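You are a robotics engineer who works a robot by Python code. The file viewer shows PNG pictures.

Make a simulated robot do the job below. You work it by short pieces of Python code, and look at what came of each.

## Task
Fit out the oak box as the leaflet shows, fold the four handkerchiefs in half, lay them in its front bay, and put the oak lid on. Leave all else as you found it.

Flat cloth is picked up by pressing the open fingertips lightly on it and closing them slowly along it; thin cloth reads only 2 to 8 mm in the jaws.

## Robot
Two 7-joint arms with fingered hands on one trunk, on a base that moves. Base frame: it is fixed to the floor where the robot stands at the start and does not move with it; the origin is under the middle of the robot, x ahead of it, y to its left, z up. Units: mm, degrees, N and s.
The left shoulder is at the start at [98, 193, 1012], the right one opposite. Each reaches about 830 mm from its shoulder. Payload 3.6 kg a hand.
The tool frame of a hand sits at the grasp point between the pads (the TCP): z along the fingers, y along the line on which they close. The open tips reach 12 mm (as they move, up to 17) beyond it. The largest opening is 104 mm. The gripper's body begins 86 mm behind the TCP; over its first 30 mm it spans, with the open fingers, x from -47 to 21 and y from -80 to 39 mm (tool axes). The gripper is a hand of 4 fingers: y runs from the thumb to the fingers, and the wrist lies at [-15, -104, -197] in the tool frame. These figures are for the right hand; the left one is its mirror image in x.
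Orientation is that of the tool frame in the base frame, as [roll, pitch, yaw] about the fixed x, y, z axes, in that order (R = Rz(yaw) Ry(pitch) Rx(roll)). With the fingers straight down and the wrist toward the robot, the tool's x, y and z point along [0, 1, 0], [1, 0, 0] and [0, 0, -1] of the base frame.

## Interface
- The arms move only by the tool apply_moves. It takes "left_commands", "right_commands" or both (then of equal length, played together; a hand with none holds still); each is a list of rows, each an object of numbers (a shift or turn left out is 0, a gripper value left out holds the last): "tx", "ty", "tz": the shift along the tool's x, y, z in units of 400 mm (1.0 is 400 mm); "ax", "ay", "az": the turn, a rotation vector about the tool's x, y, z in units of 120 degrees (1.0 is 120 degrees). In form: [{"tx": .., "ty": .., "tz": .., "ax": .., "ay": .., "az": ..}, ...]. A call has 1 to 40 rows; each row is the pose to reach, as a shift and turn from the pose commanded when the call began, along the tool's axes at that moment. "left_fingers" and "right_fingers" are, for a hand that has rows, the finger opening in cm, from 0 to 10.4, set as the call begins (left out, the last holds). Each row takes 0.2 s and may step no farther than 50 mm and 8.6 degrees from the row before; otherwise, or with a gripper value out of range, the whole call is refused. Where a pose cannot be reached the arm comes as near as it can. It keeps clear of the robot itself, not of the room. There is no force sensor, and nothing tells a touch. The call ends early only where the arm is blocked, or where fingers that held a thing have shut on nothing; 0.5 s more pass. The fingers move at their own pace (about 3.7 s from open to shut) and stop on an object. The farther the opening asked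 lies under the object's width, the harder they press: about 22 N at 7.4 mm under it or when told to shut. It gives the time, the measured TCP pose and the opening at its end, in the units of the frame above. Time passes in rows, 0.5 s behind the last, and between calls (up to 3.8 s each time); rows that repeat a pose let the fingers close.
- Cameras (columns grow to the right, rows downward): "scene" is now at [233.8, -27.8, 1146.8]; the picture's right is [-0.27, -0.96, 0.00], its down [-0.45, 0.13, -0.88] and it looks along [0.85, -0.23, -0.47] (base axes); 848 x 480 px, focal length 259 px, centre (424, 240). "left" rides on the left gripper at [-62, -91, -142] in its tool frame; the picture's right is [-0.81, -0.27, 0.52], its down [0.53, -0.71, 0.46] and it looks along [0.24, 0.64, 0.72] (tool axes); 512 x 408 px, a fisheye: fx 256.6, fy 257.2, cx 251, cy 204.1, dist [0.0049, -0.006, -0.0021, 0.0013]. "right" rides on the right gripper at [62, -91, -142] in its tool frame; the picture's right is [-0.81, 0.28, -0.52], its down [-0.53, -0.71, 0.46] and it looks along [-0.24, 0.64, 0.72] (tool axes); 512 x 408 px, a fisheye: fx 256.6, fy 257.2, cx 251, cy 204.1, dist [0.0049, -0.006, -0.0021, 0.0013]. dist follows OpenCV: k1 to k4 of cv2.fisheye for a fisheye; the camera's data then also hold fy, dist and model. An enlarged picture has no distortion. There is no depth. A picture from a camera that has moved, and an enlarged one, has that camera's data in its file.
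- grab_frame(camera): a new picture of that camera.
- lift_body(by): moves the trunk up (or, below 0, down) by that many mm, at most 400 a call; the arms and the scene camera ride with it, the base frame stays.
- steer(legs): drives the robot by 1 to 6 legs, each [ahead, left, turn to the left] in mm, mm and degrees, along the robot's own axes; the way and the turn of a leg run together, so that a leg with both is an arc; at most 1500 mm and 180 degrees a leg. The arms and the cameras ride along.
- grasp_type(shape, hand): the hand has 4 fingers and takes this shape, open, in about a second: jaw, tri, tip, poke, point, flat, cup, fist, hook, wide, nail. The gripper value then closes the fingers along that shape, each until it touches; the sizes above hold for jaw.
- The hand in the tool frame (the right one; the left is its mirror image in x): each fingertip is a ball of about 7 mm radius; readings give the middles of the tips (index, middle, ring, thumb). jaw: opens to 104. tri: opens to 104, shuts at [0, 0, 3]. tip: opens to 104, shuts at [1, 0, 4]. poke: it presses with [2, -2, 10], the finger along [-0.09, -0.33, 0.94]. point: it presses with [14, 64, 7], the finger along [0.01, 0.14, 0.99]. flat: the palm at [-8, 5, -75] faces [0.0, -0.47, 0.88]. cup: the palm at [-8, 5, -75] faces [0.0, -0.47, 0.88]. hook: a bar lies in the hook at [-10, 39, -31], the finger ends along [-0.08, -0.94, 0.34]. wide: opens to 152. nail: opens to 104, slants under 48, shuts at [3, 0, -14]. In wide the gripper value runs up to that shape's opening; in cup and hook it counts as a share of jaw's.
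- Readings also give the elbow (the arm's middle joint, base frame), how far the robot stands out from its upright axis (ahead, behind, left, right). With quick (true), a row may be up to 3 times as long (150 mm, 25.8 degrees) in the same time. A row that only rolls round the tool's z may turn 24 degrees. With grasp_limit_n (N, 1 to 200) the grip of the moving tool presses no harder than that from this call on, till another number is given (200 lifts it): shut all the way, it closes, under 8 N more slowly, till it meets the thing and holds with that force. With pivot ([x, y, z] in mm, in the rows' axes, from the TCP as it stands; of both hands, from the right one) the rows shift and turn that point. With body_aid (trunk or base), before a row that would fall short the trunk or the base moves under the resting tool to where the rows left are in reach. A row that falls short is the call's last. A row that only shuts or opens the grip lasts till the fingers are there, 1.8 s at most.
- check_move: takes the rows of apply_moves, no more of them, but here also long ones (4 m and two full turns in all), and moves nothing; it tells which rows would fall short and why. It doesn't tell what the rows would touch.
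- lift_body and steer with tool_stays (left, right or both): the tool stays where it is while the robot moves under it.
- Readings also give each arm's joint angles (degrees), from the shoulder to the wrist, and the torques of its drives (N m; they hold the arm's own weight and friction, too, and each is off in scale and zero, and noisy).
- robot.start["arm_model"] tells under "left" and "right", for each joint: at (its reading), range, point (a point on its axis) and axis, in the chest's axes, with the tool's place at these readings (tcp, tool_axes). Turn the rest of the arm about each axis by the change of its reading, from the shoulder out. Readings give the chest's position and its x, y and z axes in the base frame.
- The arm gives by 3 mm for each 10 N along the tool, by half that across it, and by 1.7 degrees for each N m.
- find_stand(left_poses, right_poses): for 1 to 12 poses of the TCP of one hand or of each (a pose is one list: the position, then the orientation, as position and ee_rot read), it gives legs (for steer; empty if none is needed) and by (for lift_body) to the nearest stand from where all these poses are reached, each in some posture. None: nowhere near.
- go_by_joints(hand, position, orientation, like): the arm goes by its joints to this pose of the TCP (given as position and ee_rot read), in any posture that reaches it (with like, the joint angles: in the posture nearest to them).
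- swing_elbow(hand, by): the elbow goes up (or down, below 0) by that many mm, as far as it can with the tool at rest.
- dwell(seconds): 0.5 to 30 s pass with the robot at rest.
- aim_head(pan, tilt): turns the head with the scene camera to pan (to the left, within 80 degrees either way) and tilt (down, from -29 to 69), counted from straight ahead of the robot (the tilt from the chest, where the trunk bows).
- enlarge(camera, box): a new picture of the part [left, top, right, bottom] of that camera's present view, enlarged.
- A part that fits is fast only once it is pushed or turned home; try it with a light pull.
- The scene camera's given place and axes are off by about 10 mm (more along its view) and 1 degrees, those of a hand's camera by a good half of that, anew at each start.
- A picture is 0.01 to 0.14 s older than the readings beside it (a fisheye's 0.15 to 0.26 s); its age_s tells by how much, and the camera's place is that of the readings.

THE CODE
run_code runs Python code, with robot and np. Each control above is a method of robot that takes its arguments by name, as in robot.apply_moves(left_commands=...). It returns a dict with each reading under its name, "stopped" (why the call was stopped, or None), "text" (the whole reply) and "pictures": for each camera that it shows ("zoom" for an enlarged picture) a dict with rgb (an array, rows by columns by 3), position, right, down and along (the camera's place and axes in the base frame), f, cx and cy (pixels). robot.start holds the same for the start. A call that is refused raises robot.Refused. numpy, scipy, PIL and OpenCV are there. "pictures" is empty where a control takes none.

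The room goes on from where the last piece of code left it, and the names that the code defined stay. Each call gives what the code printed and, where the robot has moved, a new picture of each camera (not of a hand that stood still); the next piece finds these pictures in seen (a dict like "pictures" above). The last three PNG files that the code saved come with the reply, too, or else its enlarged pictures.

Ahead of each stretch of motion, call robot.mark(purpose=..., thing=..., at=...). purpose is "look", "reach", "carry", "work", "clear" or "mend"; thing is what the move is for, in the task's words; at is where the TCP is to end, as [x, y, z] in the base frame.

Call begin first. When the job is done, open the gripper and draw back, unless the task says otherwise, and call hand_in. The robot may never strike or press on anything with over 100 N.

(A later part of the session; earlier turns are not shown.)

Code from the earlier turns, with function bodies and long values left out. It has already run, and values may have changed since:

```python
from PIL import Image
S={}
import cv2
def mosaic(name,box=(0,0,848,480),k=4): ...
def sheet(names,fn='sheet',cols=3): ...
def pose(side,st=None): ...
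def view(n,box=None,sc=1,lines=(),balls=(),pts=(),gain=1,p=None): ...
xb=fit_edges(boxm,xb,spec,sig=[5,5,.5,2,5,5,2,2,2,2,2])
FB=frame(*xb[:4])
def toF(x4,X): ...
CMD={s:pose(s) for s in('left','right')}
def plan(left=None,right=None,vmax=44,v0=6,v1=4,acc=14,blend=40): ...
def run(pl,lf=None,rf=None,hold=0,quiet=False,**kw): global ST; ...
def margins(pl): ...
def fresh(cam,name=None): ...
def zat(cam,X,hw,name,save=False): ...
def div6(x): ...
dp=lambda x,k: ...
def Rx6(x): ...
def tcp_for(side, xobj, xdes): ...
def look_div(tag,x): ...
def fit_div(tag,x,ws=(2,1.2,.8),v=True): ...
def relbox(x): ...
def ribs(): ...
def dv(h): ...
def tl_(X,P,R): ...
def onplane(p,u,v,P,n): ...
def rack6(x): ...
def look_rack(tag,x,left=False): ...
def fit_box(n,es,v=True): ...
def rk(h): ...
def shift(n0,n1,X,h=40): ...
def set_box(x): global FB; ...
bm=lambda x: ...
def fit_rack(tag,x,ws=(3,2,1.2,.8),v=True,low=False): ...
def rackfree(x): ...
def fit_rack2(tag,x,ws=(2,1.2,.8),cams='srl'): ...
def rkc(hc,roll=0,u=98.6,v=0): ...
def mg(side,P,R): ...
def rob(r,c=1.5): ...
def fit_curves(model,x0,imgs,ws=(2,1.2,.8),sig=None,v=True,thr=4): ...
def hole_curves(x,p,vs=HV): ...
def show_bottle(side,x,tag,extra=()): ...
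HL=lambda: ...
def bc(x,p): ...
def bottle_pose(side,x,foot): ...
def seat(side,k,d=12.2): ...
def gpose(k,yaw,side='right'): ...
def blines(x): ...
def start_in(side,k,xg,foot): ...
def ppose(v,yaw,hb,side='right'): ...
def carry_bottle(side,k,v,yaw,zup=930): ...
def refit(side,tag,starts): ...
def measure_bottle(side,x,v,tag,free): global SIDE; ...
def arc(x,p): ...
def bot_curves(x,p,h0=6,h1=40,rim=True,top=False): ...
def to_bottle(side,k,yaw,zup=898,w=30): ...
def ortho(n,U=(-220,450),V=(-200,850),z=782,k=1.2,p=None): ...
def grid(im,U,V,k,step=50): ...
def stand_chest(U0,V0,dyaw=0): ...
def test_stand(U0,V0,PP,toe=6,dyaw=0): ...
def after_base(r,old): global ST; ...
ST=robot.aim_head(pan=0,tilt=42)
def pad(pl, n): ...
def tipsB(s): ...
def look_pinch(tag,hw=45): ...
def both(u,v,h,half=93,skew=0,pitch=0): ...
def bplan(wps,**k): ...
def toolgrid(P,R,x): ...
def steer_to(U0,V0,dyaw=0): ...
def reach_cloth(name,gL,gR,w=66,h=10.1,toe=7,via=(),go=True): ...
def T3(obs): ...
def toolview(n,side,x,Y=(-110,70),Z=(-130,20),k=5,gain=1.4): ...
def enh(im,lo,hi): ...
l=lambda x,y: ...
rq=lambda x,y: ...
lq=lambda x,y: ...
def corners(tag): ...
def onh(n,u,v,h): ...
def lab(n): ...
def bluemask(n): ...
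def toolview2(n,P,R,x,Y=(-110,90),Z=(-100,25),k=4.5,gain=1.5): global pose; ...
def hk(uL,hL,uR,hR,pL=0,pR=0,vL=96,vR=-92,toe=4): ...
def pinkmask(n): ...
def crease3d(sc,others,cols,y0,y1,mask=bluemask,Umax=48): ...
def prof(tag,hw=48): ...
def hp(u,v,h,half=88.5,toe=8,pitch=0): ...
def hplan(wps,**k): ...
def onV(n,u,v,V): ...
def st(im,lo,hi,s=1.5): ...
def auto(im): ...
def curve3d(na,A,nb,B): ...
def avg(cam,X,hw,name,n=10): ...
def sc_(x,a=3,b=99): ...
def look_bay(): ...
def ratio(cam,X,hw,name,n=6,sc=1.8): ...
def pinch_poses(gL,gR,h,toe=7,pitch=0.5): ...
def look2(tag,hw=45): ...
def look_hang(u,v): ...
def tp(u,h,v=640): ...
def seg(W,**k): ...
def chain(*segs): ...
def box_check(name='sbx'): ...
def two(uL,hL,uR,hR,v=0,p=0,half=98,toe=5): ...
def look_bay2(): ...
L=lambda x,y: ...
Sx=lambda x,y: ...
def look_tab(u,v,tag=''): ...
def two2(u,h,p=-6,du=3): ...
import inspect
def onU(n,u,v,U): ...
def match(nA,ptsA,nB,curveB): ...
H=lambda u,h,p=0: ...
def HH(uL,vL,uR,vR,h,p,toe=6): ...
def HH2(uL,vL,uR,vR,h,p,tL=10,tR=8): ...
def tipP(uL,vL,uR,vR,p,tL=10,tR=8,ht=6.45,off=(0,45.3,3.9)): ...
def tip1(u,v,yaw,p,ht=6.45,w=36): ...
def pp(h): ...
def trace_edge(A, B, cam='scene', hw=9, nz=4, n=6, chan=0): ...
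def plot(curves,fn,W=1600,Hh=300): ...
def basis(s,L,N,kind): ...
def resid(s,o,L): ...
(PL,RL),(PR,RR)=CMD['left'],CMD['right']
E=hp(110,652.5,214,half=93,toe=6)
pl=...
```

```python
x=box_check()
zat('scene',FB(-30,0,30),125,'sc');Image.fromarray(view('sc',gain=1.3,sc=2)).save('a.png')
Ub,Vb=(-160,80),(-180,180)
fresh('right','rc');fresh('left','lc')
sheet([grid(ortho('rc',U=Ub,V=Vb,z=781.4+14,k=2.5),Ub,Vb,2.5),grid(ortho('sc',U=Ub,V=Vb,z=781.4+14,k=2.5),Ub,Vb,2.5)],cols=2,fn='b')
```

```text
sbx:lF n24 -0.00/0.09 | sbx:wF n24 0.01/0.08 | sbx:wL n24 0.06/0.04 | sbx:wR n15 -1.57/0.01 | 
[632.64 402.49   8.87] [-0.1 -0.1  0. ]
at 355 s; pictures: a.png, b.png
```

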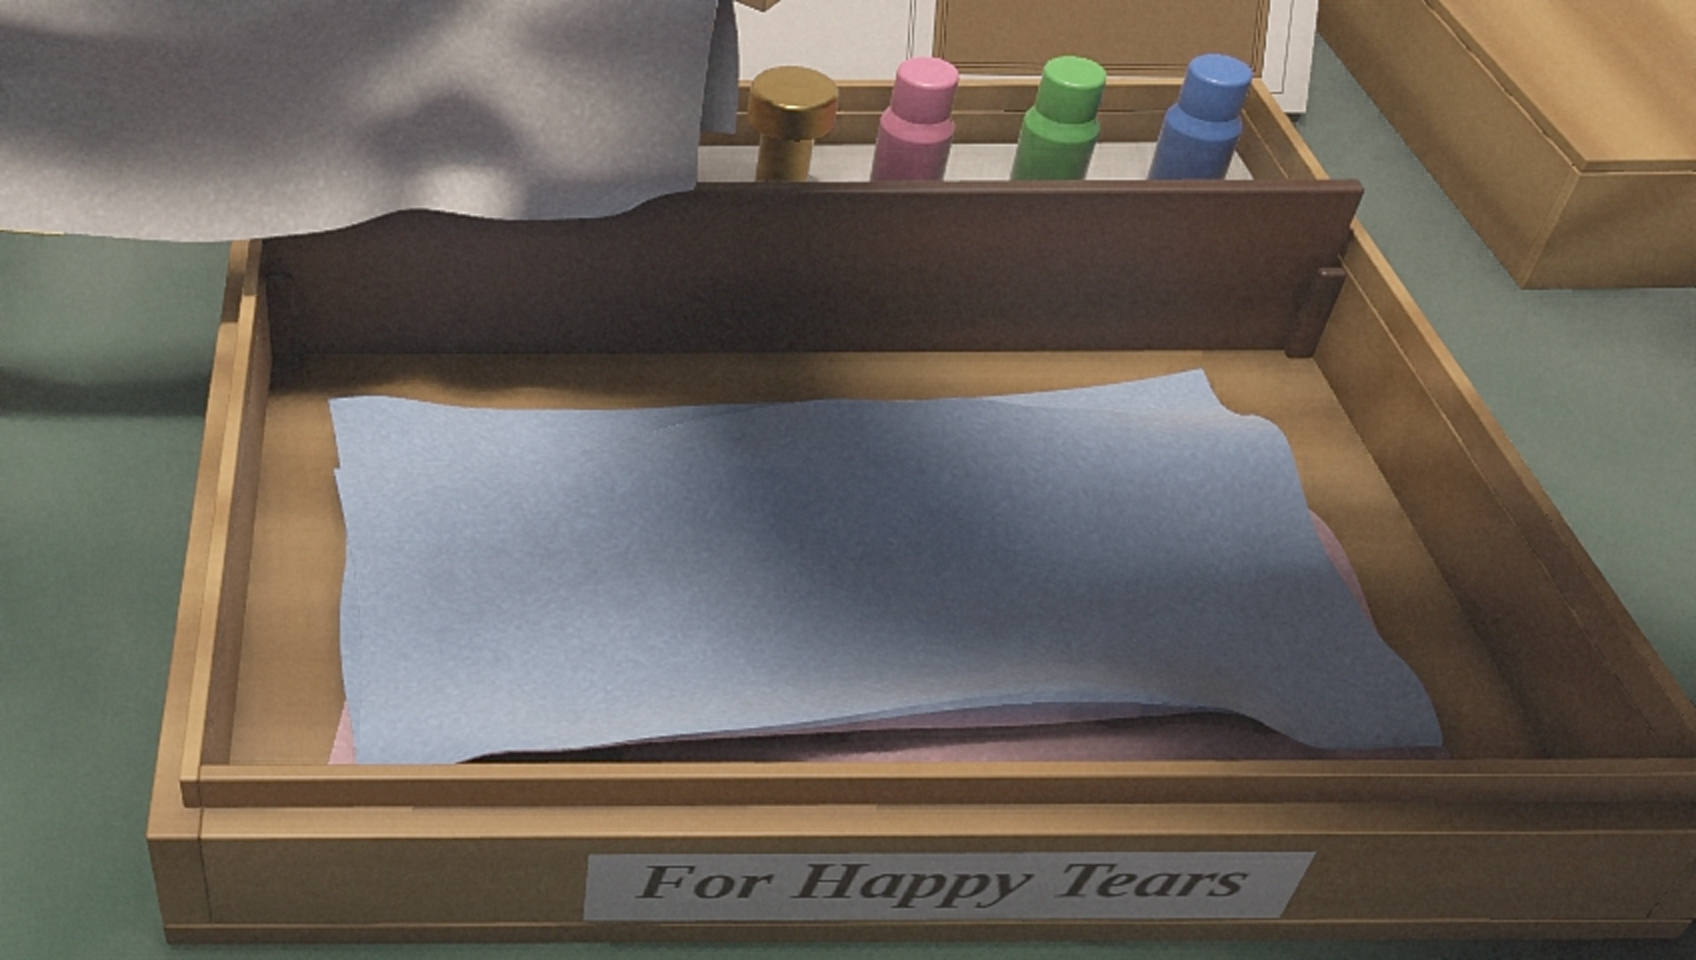

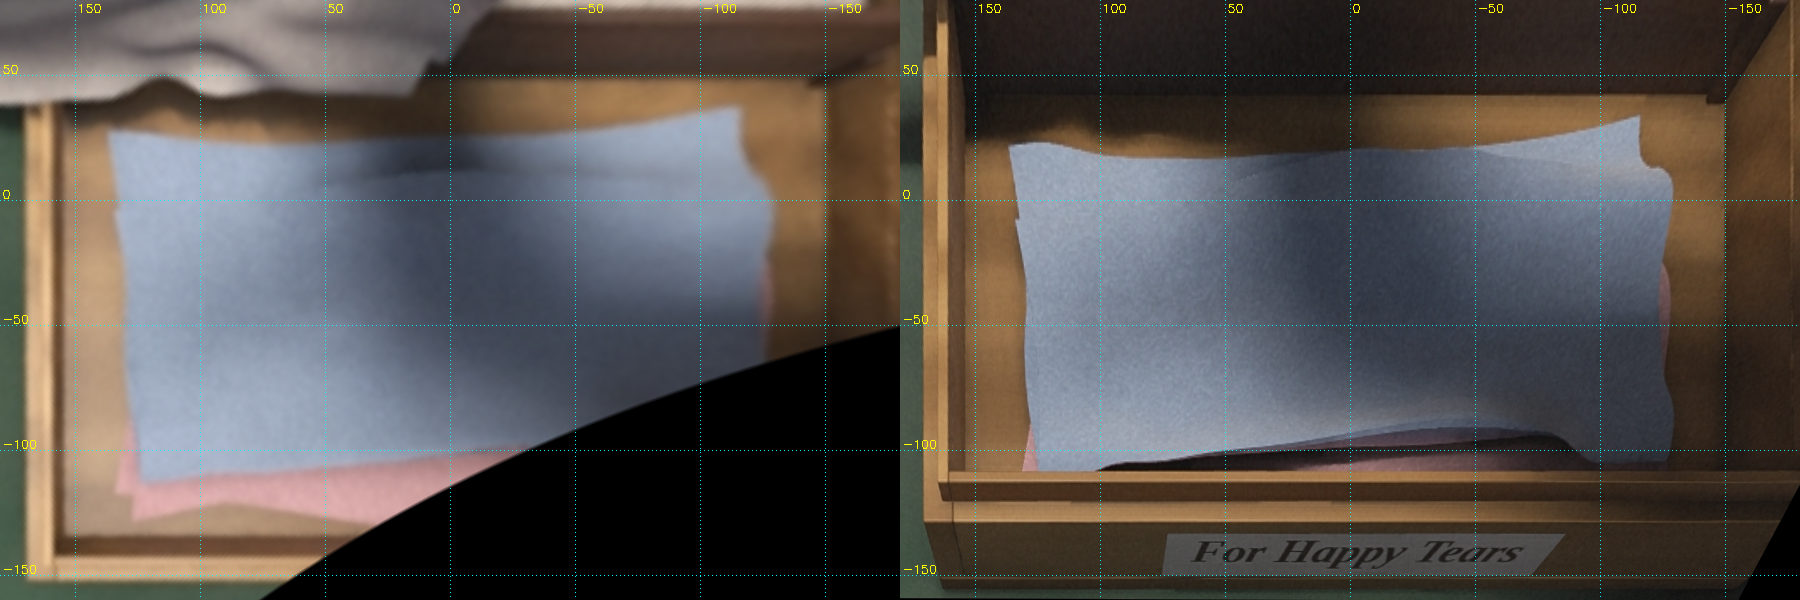

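```python
H=lambda u,h,p=0,v=-3:hp(u,v,h,half=95,toe=6,pitch=p)
pl=chain(([H(33,212,v=20),H(33,196),H(33,170)],dict(vmax=32,v0=5,v1=7,acc=7,blend=25)),
         ([H(31,158),H(10,135),H(-45,85),H(-96,35)],dict(vmax=16,v0=7,v1=3,acc=3.5,blend=15)))
margins(pl);print(len(pl['left']))
robot.mark(purpose="carry", thing="white handkerchief", at=pl['right'][-1][0].tolist())
run(pl)
look_bay2()
```

```text
left [20, 20, 20, 20, 20, 20, 20, 21, 22, 23, 24, 24, 25, 25, 26, 26, 27, 28, 28, 29, 27, 25, 24, 23, 22] [ 138.   25. -101.  122.   58.  -81.   96.]
right [27, 27, 28, 28, 29, 30, 31, 31, 32, 32, 33, 34, 36, 37, 35, 31, 28, 25, 22, 19, 17, 15, 14, 12, 12] [ 121.   68.  -83.  132. -123.   73. -118.]
25
left t 360.6 pos [523.6 478.8 816.3] err [-0.16 -0.04 -0.1 ] rot [179.9, 0.0, 93.0] w 0.0 q [138.4, 25.3, -101.4, 121.6, 57.6, -80.8, 95.8]
right t 360.6 pos [552.6 290.7 816.4] err [-0.19 -0.37  0.  ] rot [-179.7, 0.0, 104.9] w 0.0 q [120.7, 68.1, -82.6, 132.0, -122.6, 73.6, -118.5]
at 361 s; pictures: scene, right, left, a.png, b.png
```

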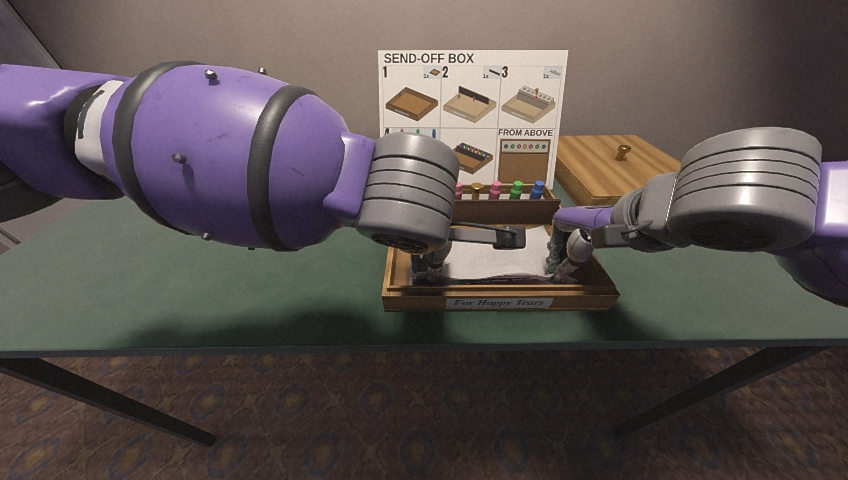

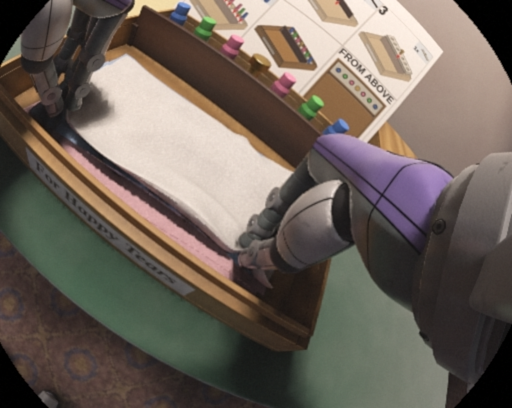

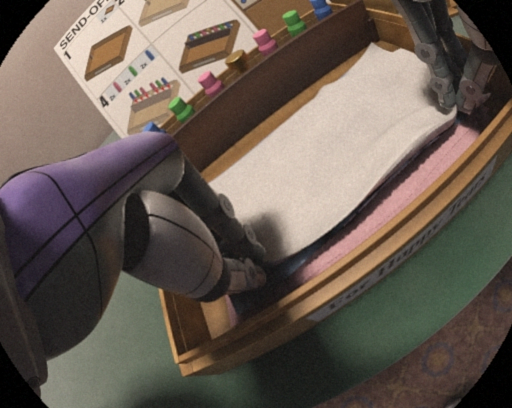

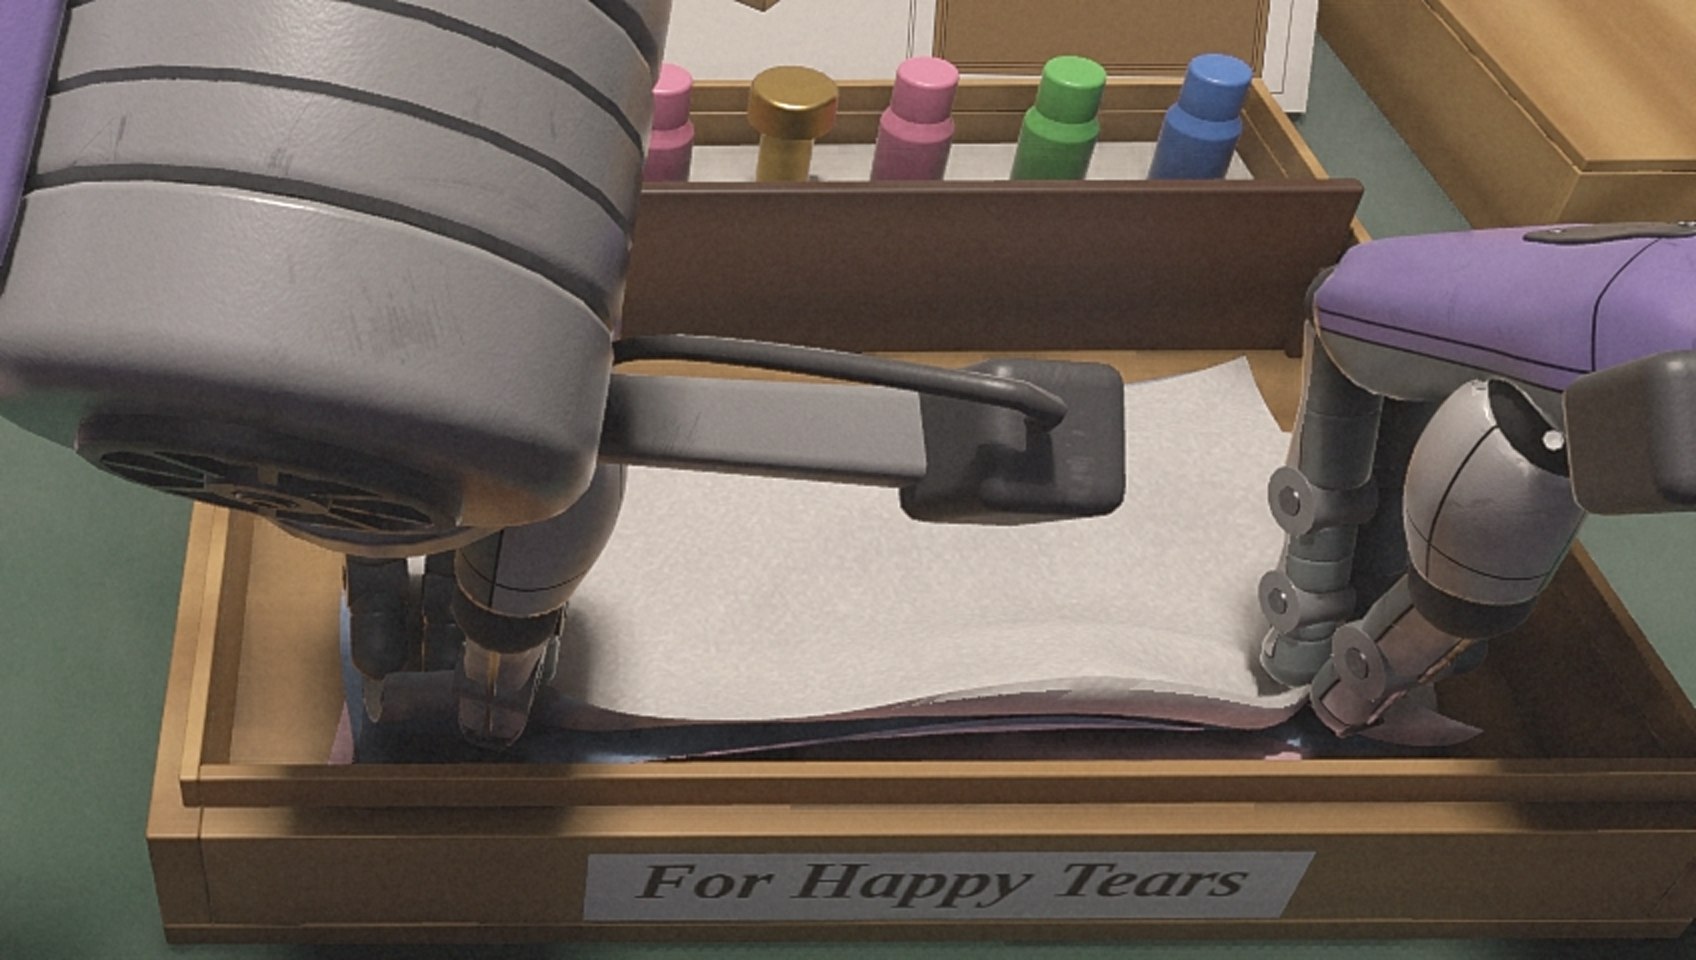

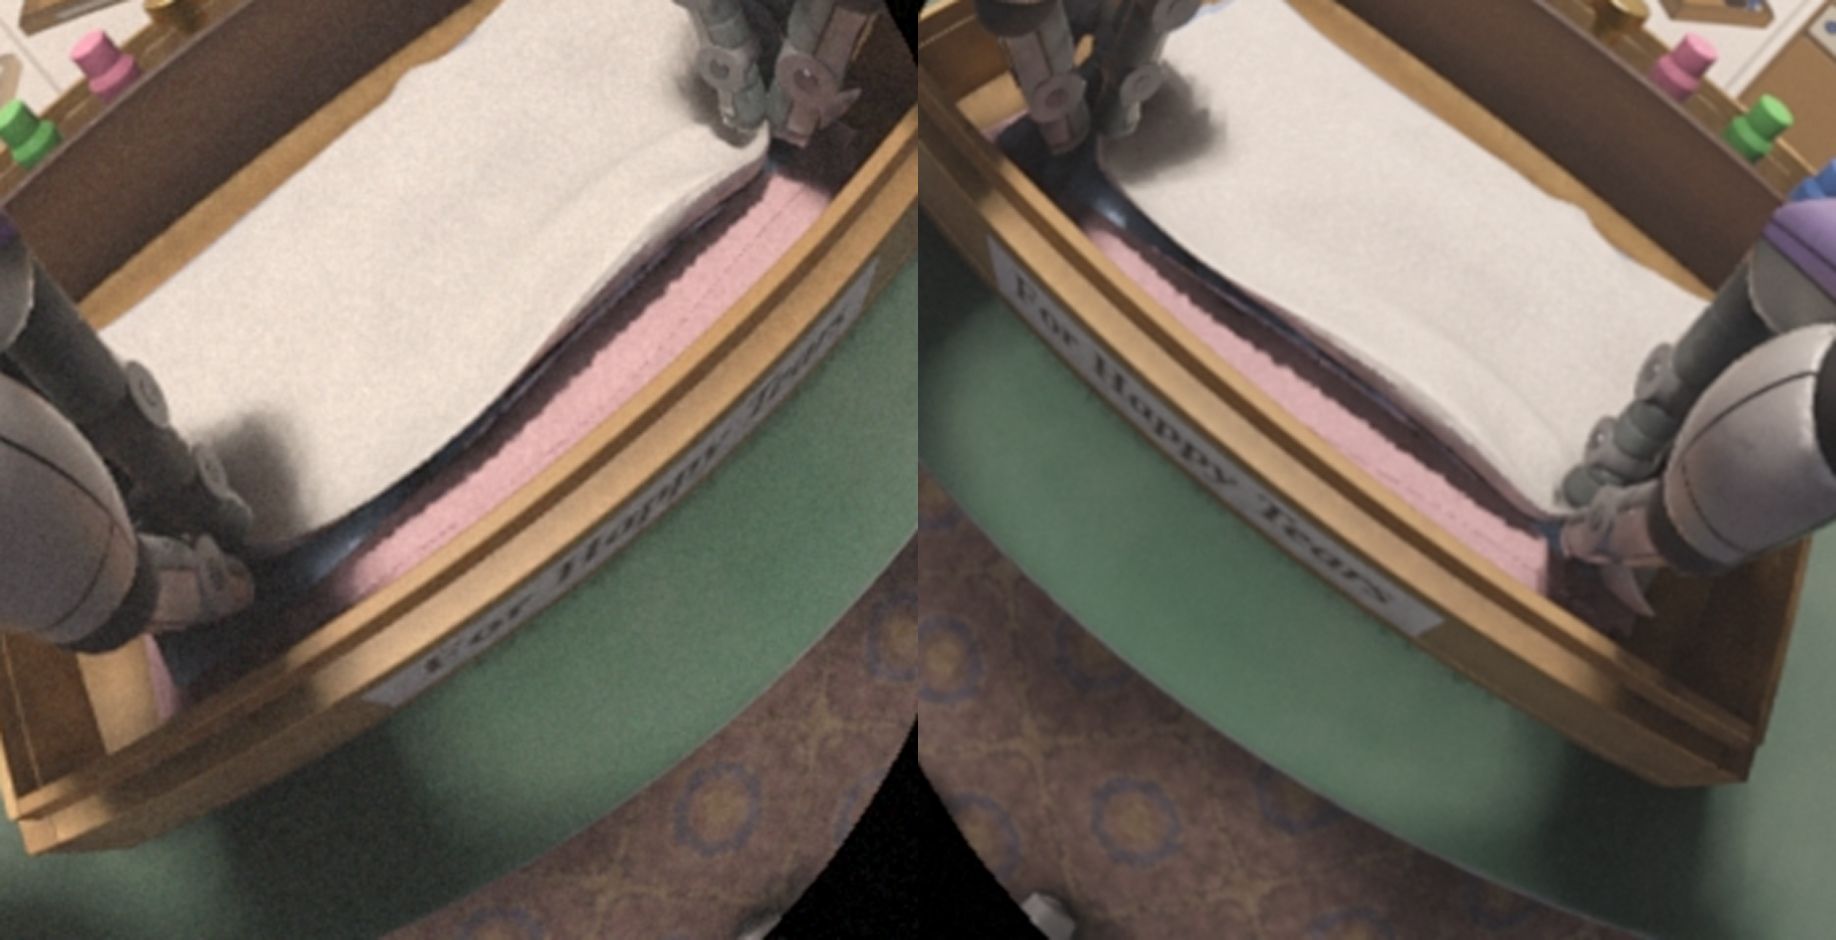

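```python
avg('right',FB(0,75,15),75,'z4',n=6);avg('left',FB(0,-75,15),75,'z3',n=6)
def enh(n,lo=150,hi=240,sc=1.7):
    a=S[n]['f32'];a=np.clip((a-lo)/(hi-lo),0,1)*255
    return cv2.resize(a.astype(np.uint8),None,fx=sc,fy=sc,interpolation=cv2.INTER_CUBIC)
sheet([enh('z4'),enh('z3')],cols=2,fn='a')
sheet([grid(ortho('rc',U=Ub,V=Vb,z=781.4+14,k=2.5),Ub,Vb,2.5),grid(ortho('lc',U=Ub,V=Vb,z=781.4+14,k=2.5),Ub,Vb,2.5)],cols=2,fn='b')
```

```text
at 361 s; pictures: a.png, b.png
```

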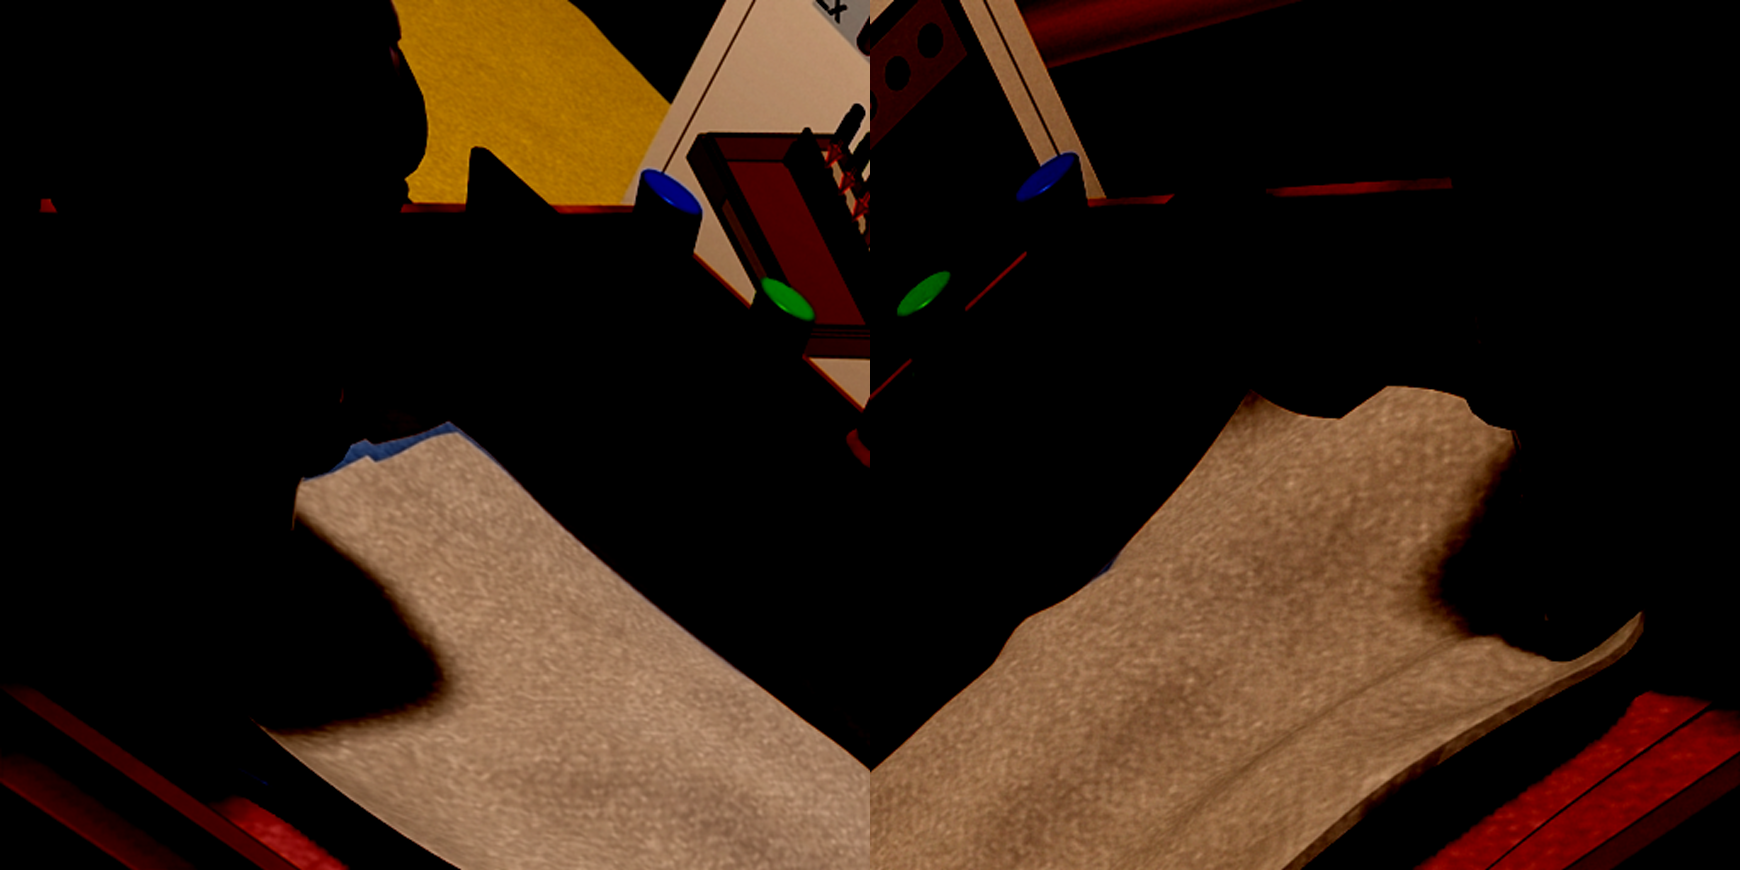

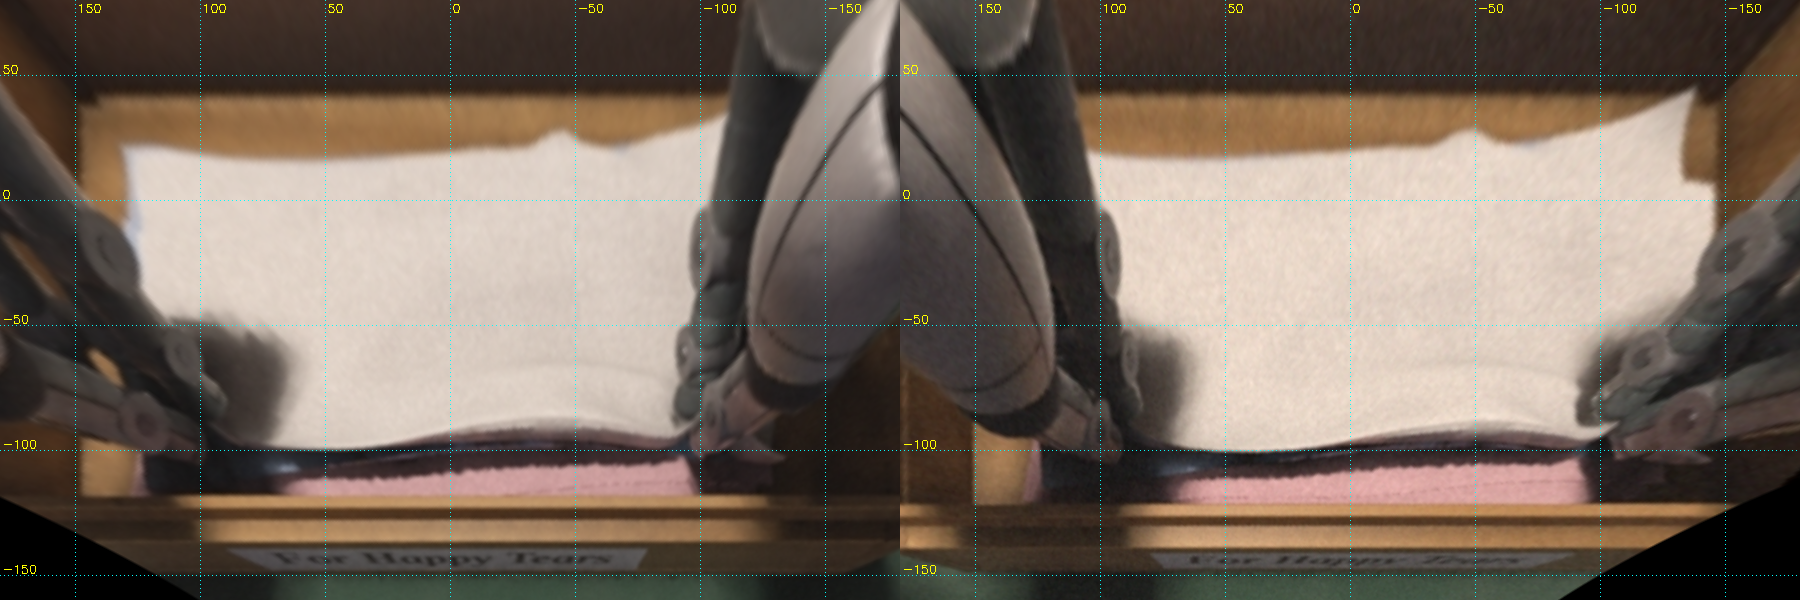

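```python
print(ST['stands out'])
print(test_stand(-460,355,[(272,355,10),(272,355,60),(150,365,214),(190,355,110)]))
robot.mark(purpose="clear", thing="white handkerchief", at=H(-96,60)[1][0].tolist())
pl=chain(([H(-96,33)],dict(vmax=1,v0=1,v1=1,acc=1,blend=1)),([H(-96,45),H(-92,80)],dict(vmax=14,v0=3,v1=8,acc=4,blend=10)))
print(len(pl['left']))
run(pl,lf=15,rf=15)
look_bay2()
```

```text
[540.0, 290.0, 360.0, 540.0]
[(41, 32), (37, 30), (21, 26), (29, 38)]
8
left t 363.3 pos [527.4 478.9 861.6] err [-0.31 -0.55  0.2 ] rot [179.9, 0.0, 93.0] w 15.0 q [142.8, 25.8, -97.4, 120.1, 64.6, -82.2, 91.9]
right t 363.3 pos [556.1 291.1 861.9] err [-0.65 -0.58  0.5 ] rot [-179.7, 0.1, 105.0] w 16.0 q [126.0, 67.1, -78.9, 130.4, -114.8, 78.1, -121.4]
at 363 s; pictures: scene, right, left, a.png, b.png
```

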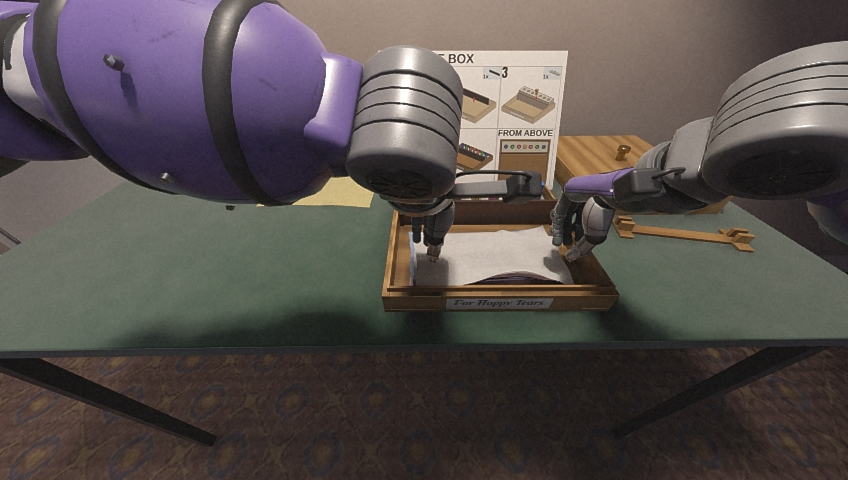

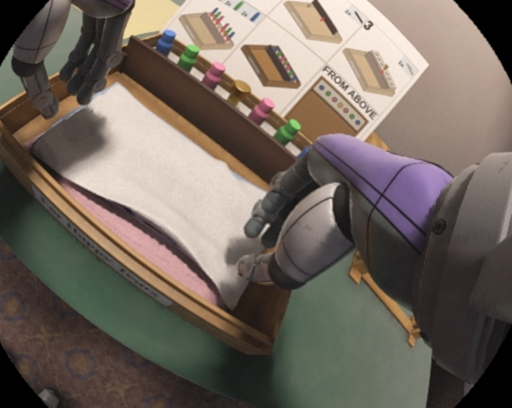

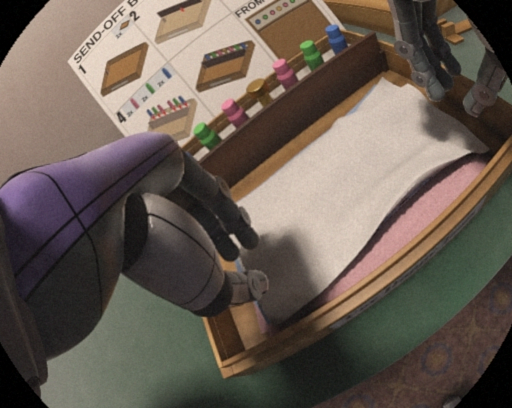

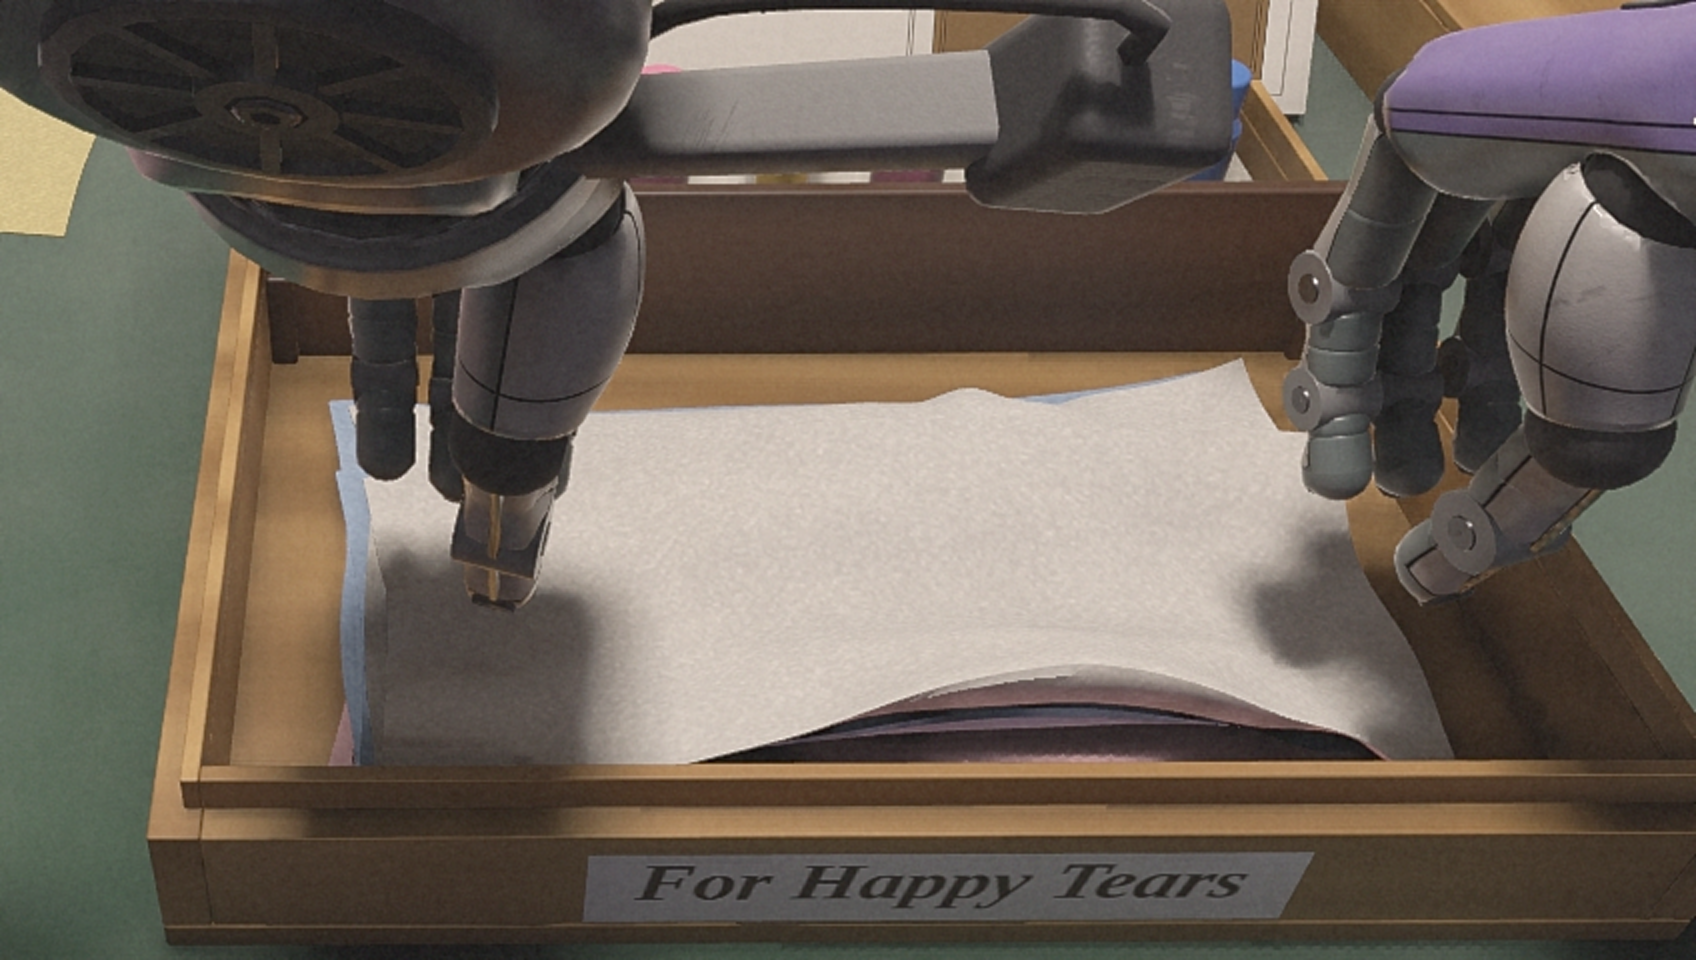

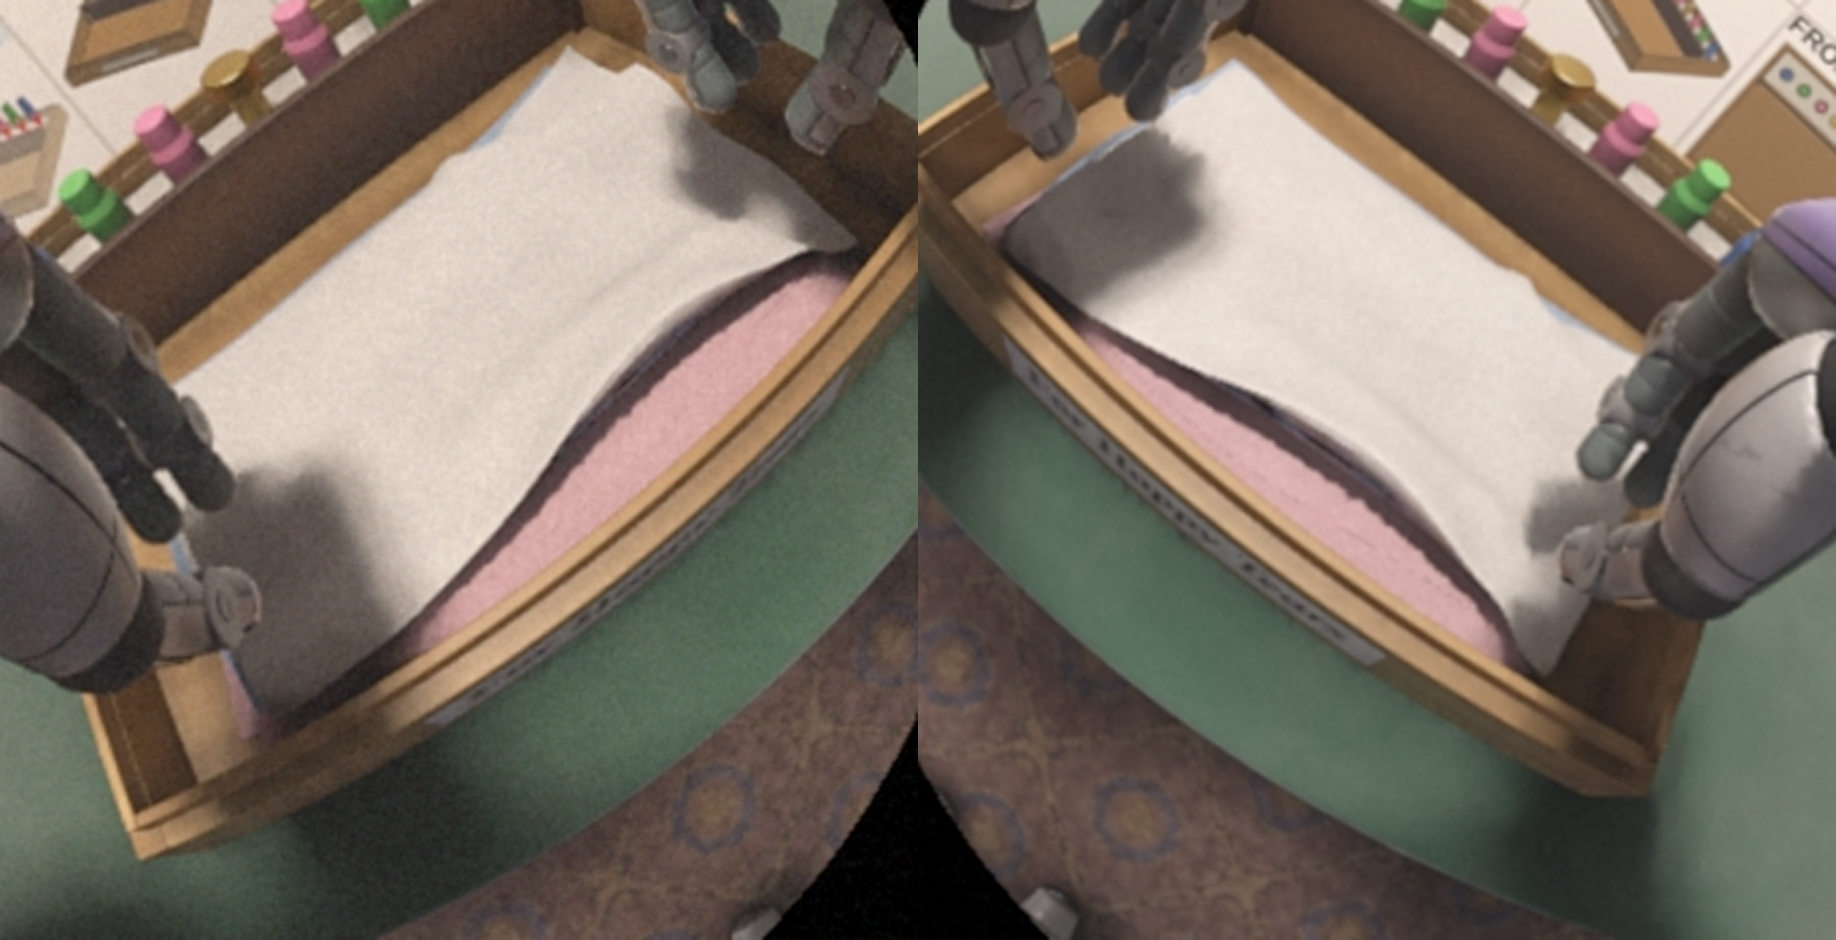

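```python
E=hp(-30,105,130,half=88,toe=8)
robot.mark(purpose="reach", thing="yellow handkerchief", at=FB(272,270,10).tolist())
pl=plan(left=[H(-85,115,v=15)[0],E[0]],right=[H(-85,115,v=15)[1],E[1]],vmax=40,v0=8,v1=5,acc=12,blend=30);margins(pl)
run(pl,lf=36,rf=36)
steer_to(-462,355)
for s in('left','right'):print(toF(xb,pose(s)[0]).round(1))
fresh('left','lc');fresh('right','rc')
mosaic('m0',box=(212,120,636,360));Ur,Vr=(90,430),(170,530)
sheet([grid(ortho('m0',U=Ur,V=Vr,z=783,k=2.5),Ur,Vr,2.5),grid(ortho('rc',U=Ur,V=Vr,z=783,k=2.5),Ur,Vr,2.5)],cols=2,fn='c')
```

```text
left [24, 25, 24, 24, 24, 24, 24] [146.  42. -95. 113.  72. -75.  66.]
right [14, 16, 20, 24, 28, 30, 30] [ 133.   41.  -79.  112. -114.   85. -117.]
left t 365.2 pos [573.9 588.2 911. ] err [ 0.35 -0.54 -0.4 ] rot [-179.9, 0.0, 90.7] w 34.7 q [145.6, 42.2, -94.9, 112.5, 72.3, -75.0, 65.8]
right t 365.2 pos [599.8 414.5 911.6] err [-0.64 -0.31  0.2 ] rot [-179.9, 0.2, 106.7] w 36.4 q [132.4, 40.6, -78.5, 112.4, -113.7, 85.8, -117.1]
t 368.2 base [120.2, 673.3, 8.8] [-465.1   345.85 -781.4 ] None {'left': array([ 96.87, 437.95, 129.8 ]), 'right': array([ 96.59, 262.03, 129.8 ])}
[ 96.9 438.  129.8]
[ 96.6 262.  129.8]
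at 368 s; pictures: scene, right, left, c.png
```

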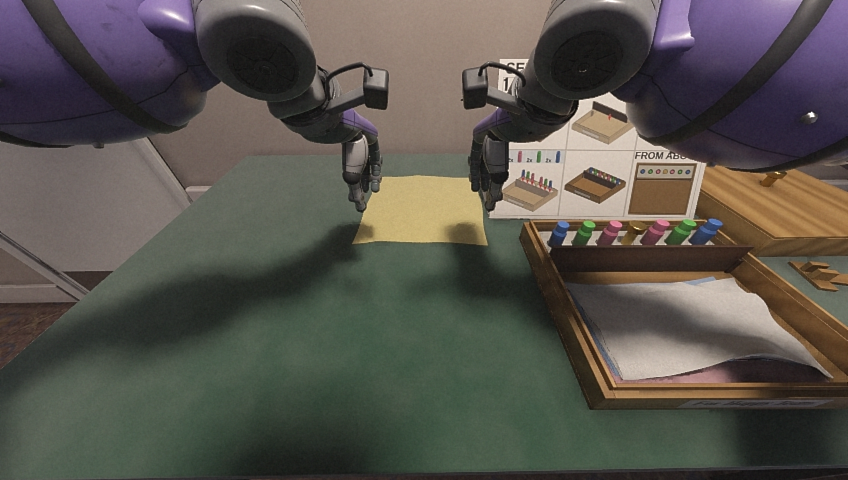

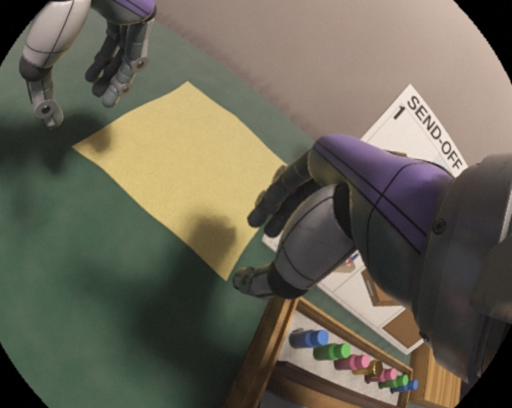

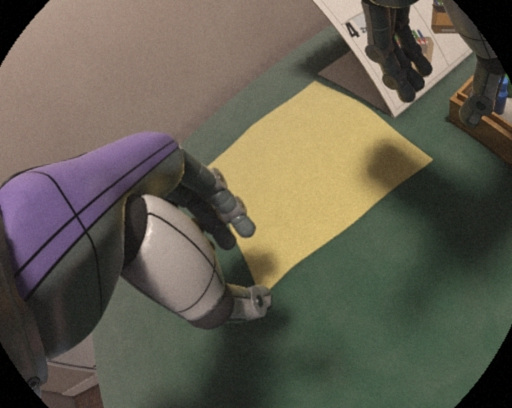

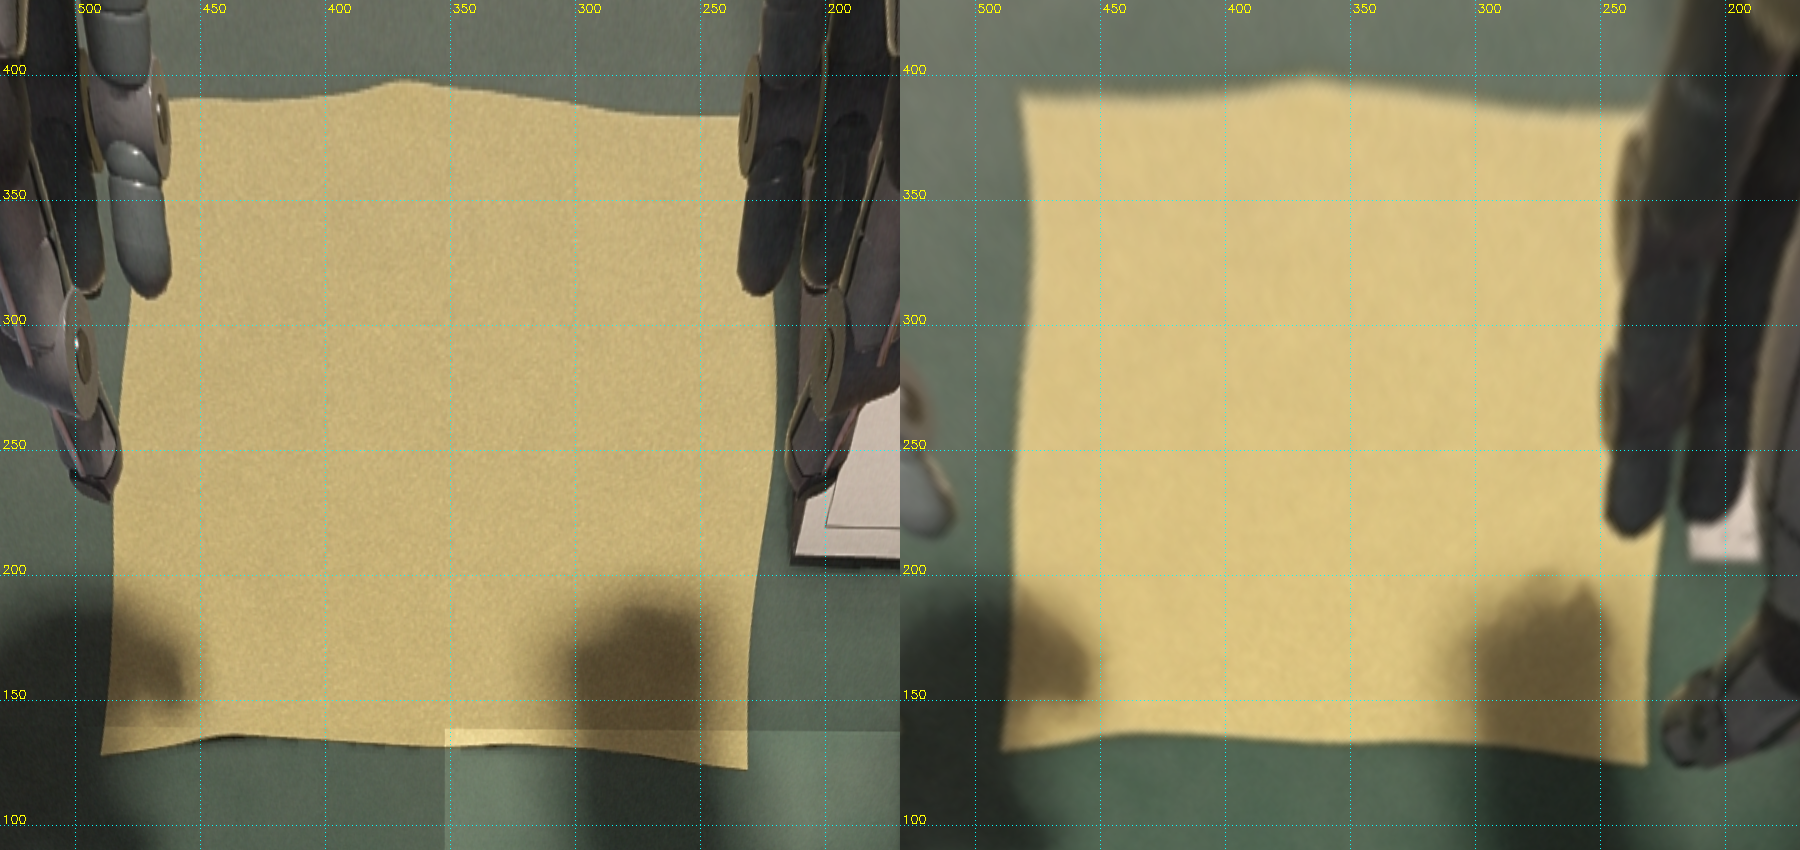

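```python
fresh('scene','s0')
sheet([view('s0',box=(470,40,540,110),sc=8),view('rc',box=(375,65,445,135),sc=8),view('lc',box=(295,0,435,140),sc=4)],fn='a')
print(T3([('s0',499.5,59),('rc',410,85)]))
print(onh('lc',393,117,0.),onh('lc',316,74,0.))
print(T3([('s0',499.5,59),('lc',314,0)]))
```

```text
(array([362.9, 206.1, 262.6]), [0.9, 0.9])
[211.5 212.2   0. ] [403.7 208.1   0. ]
(array([148.5, 280.8, 252.2]), [43.6, 43.6])
at 368 s; pictures: a.png
```

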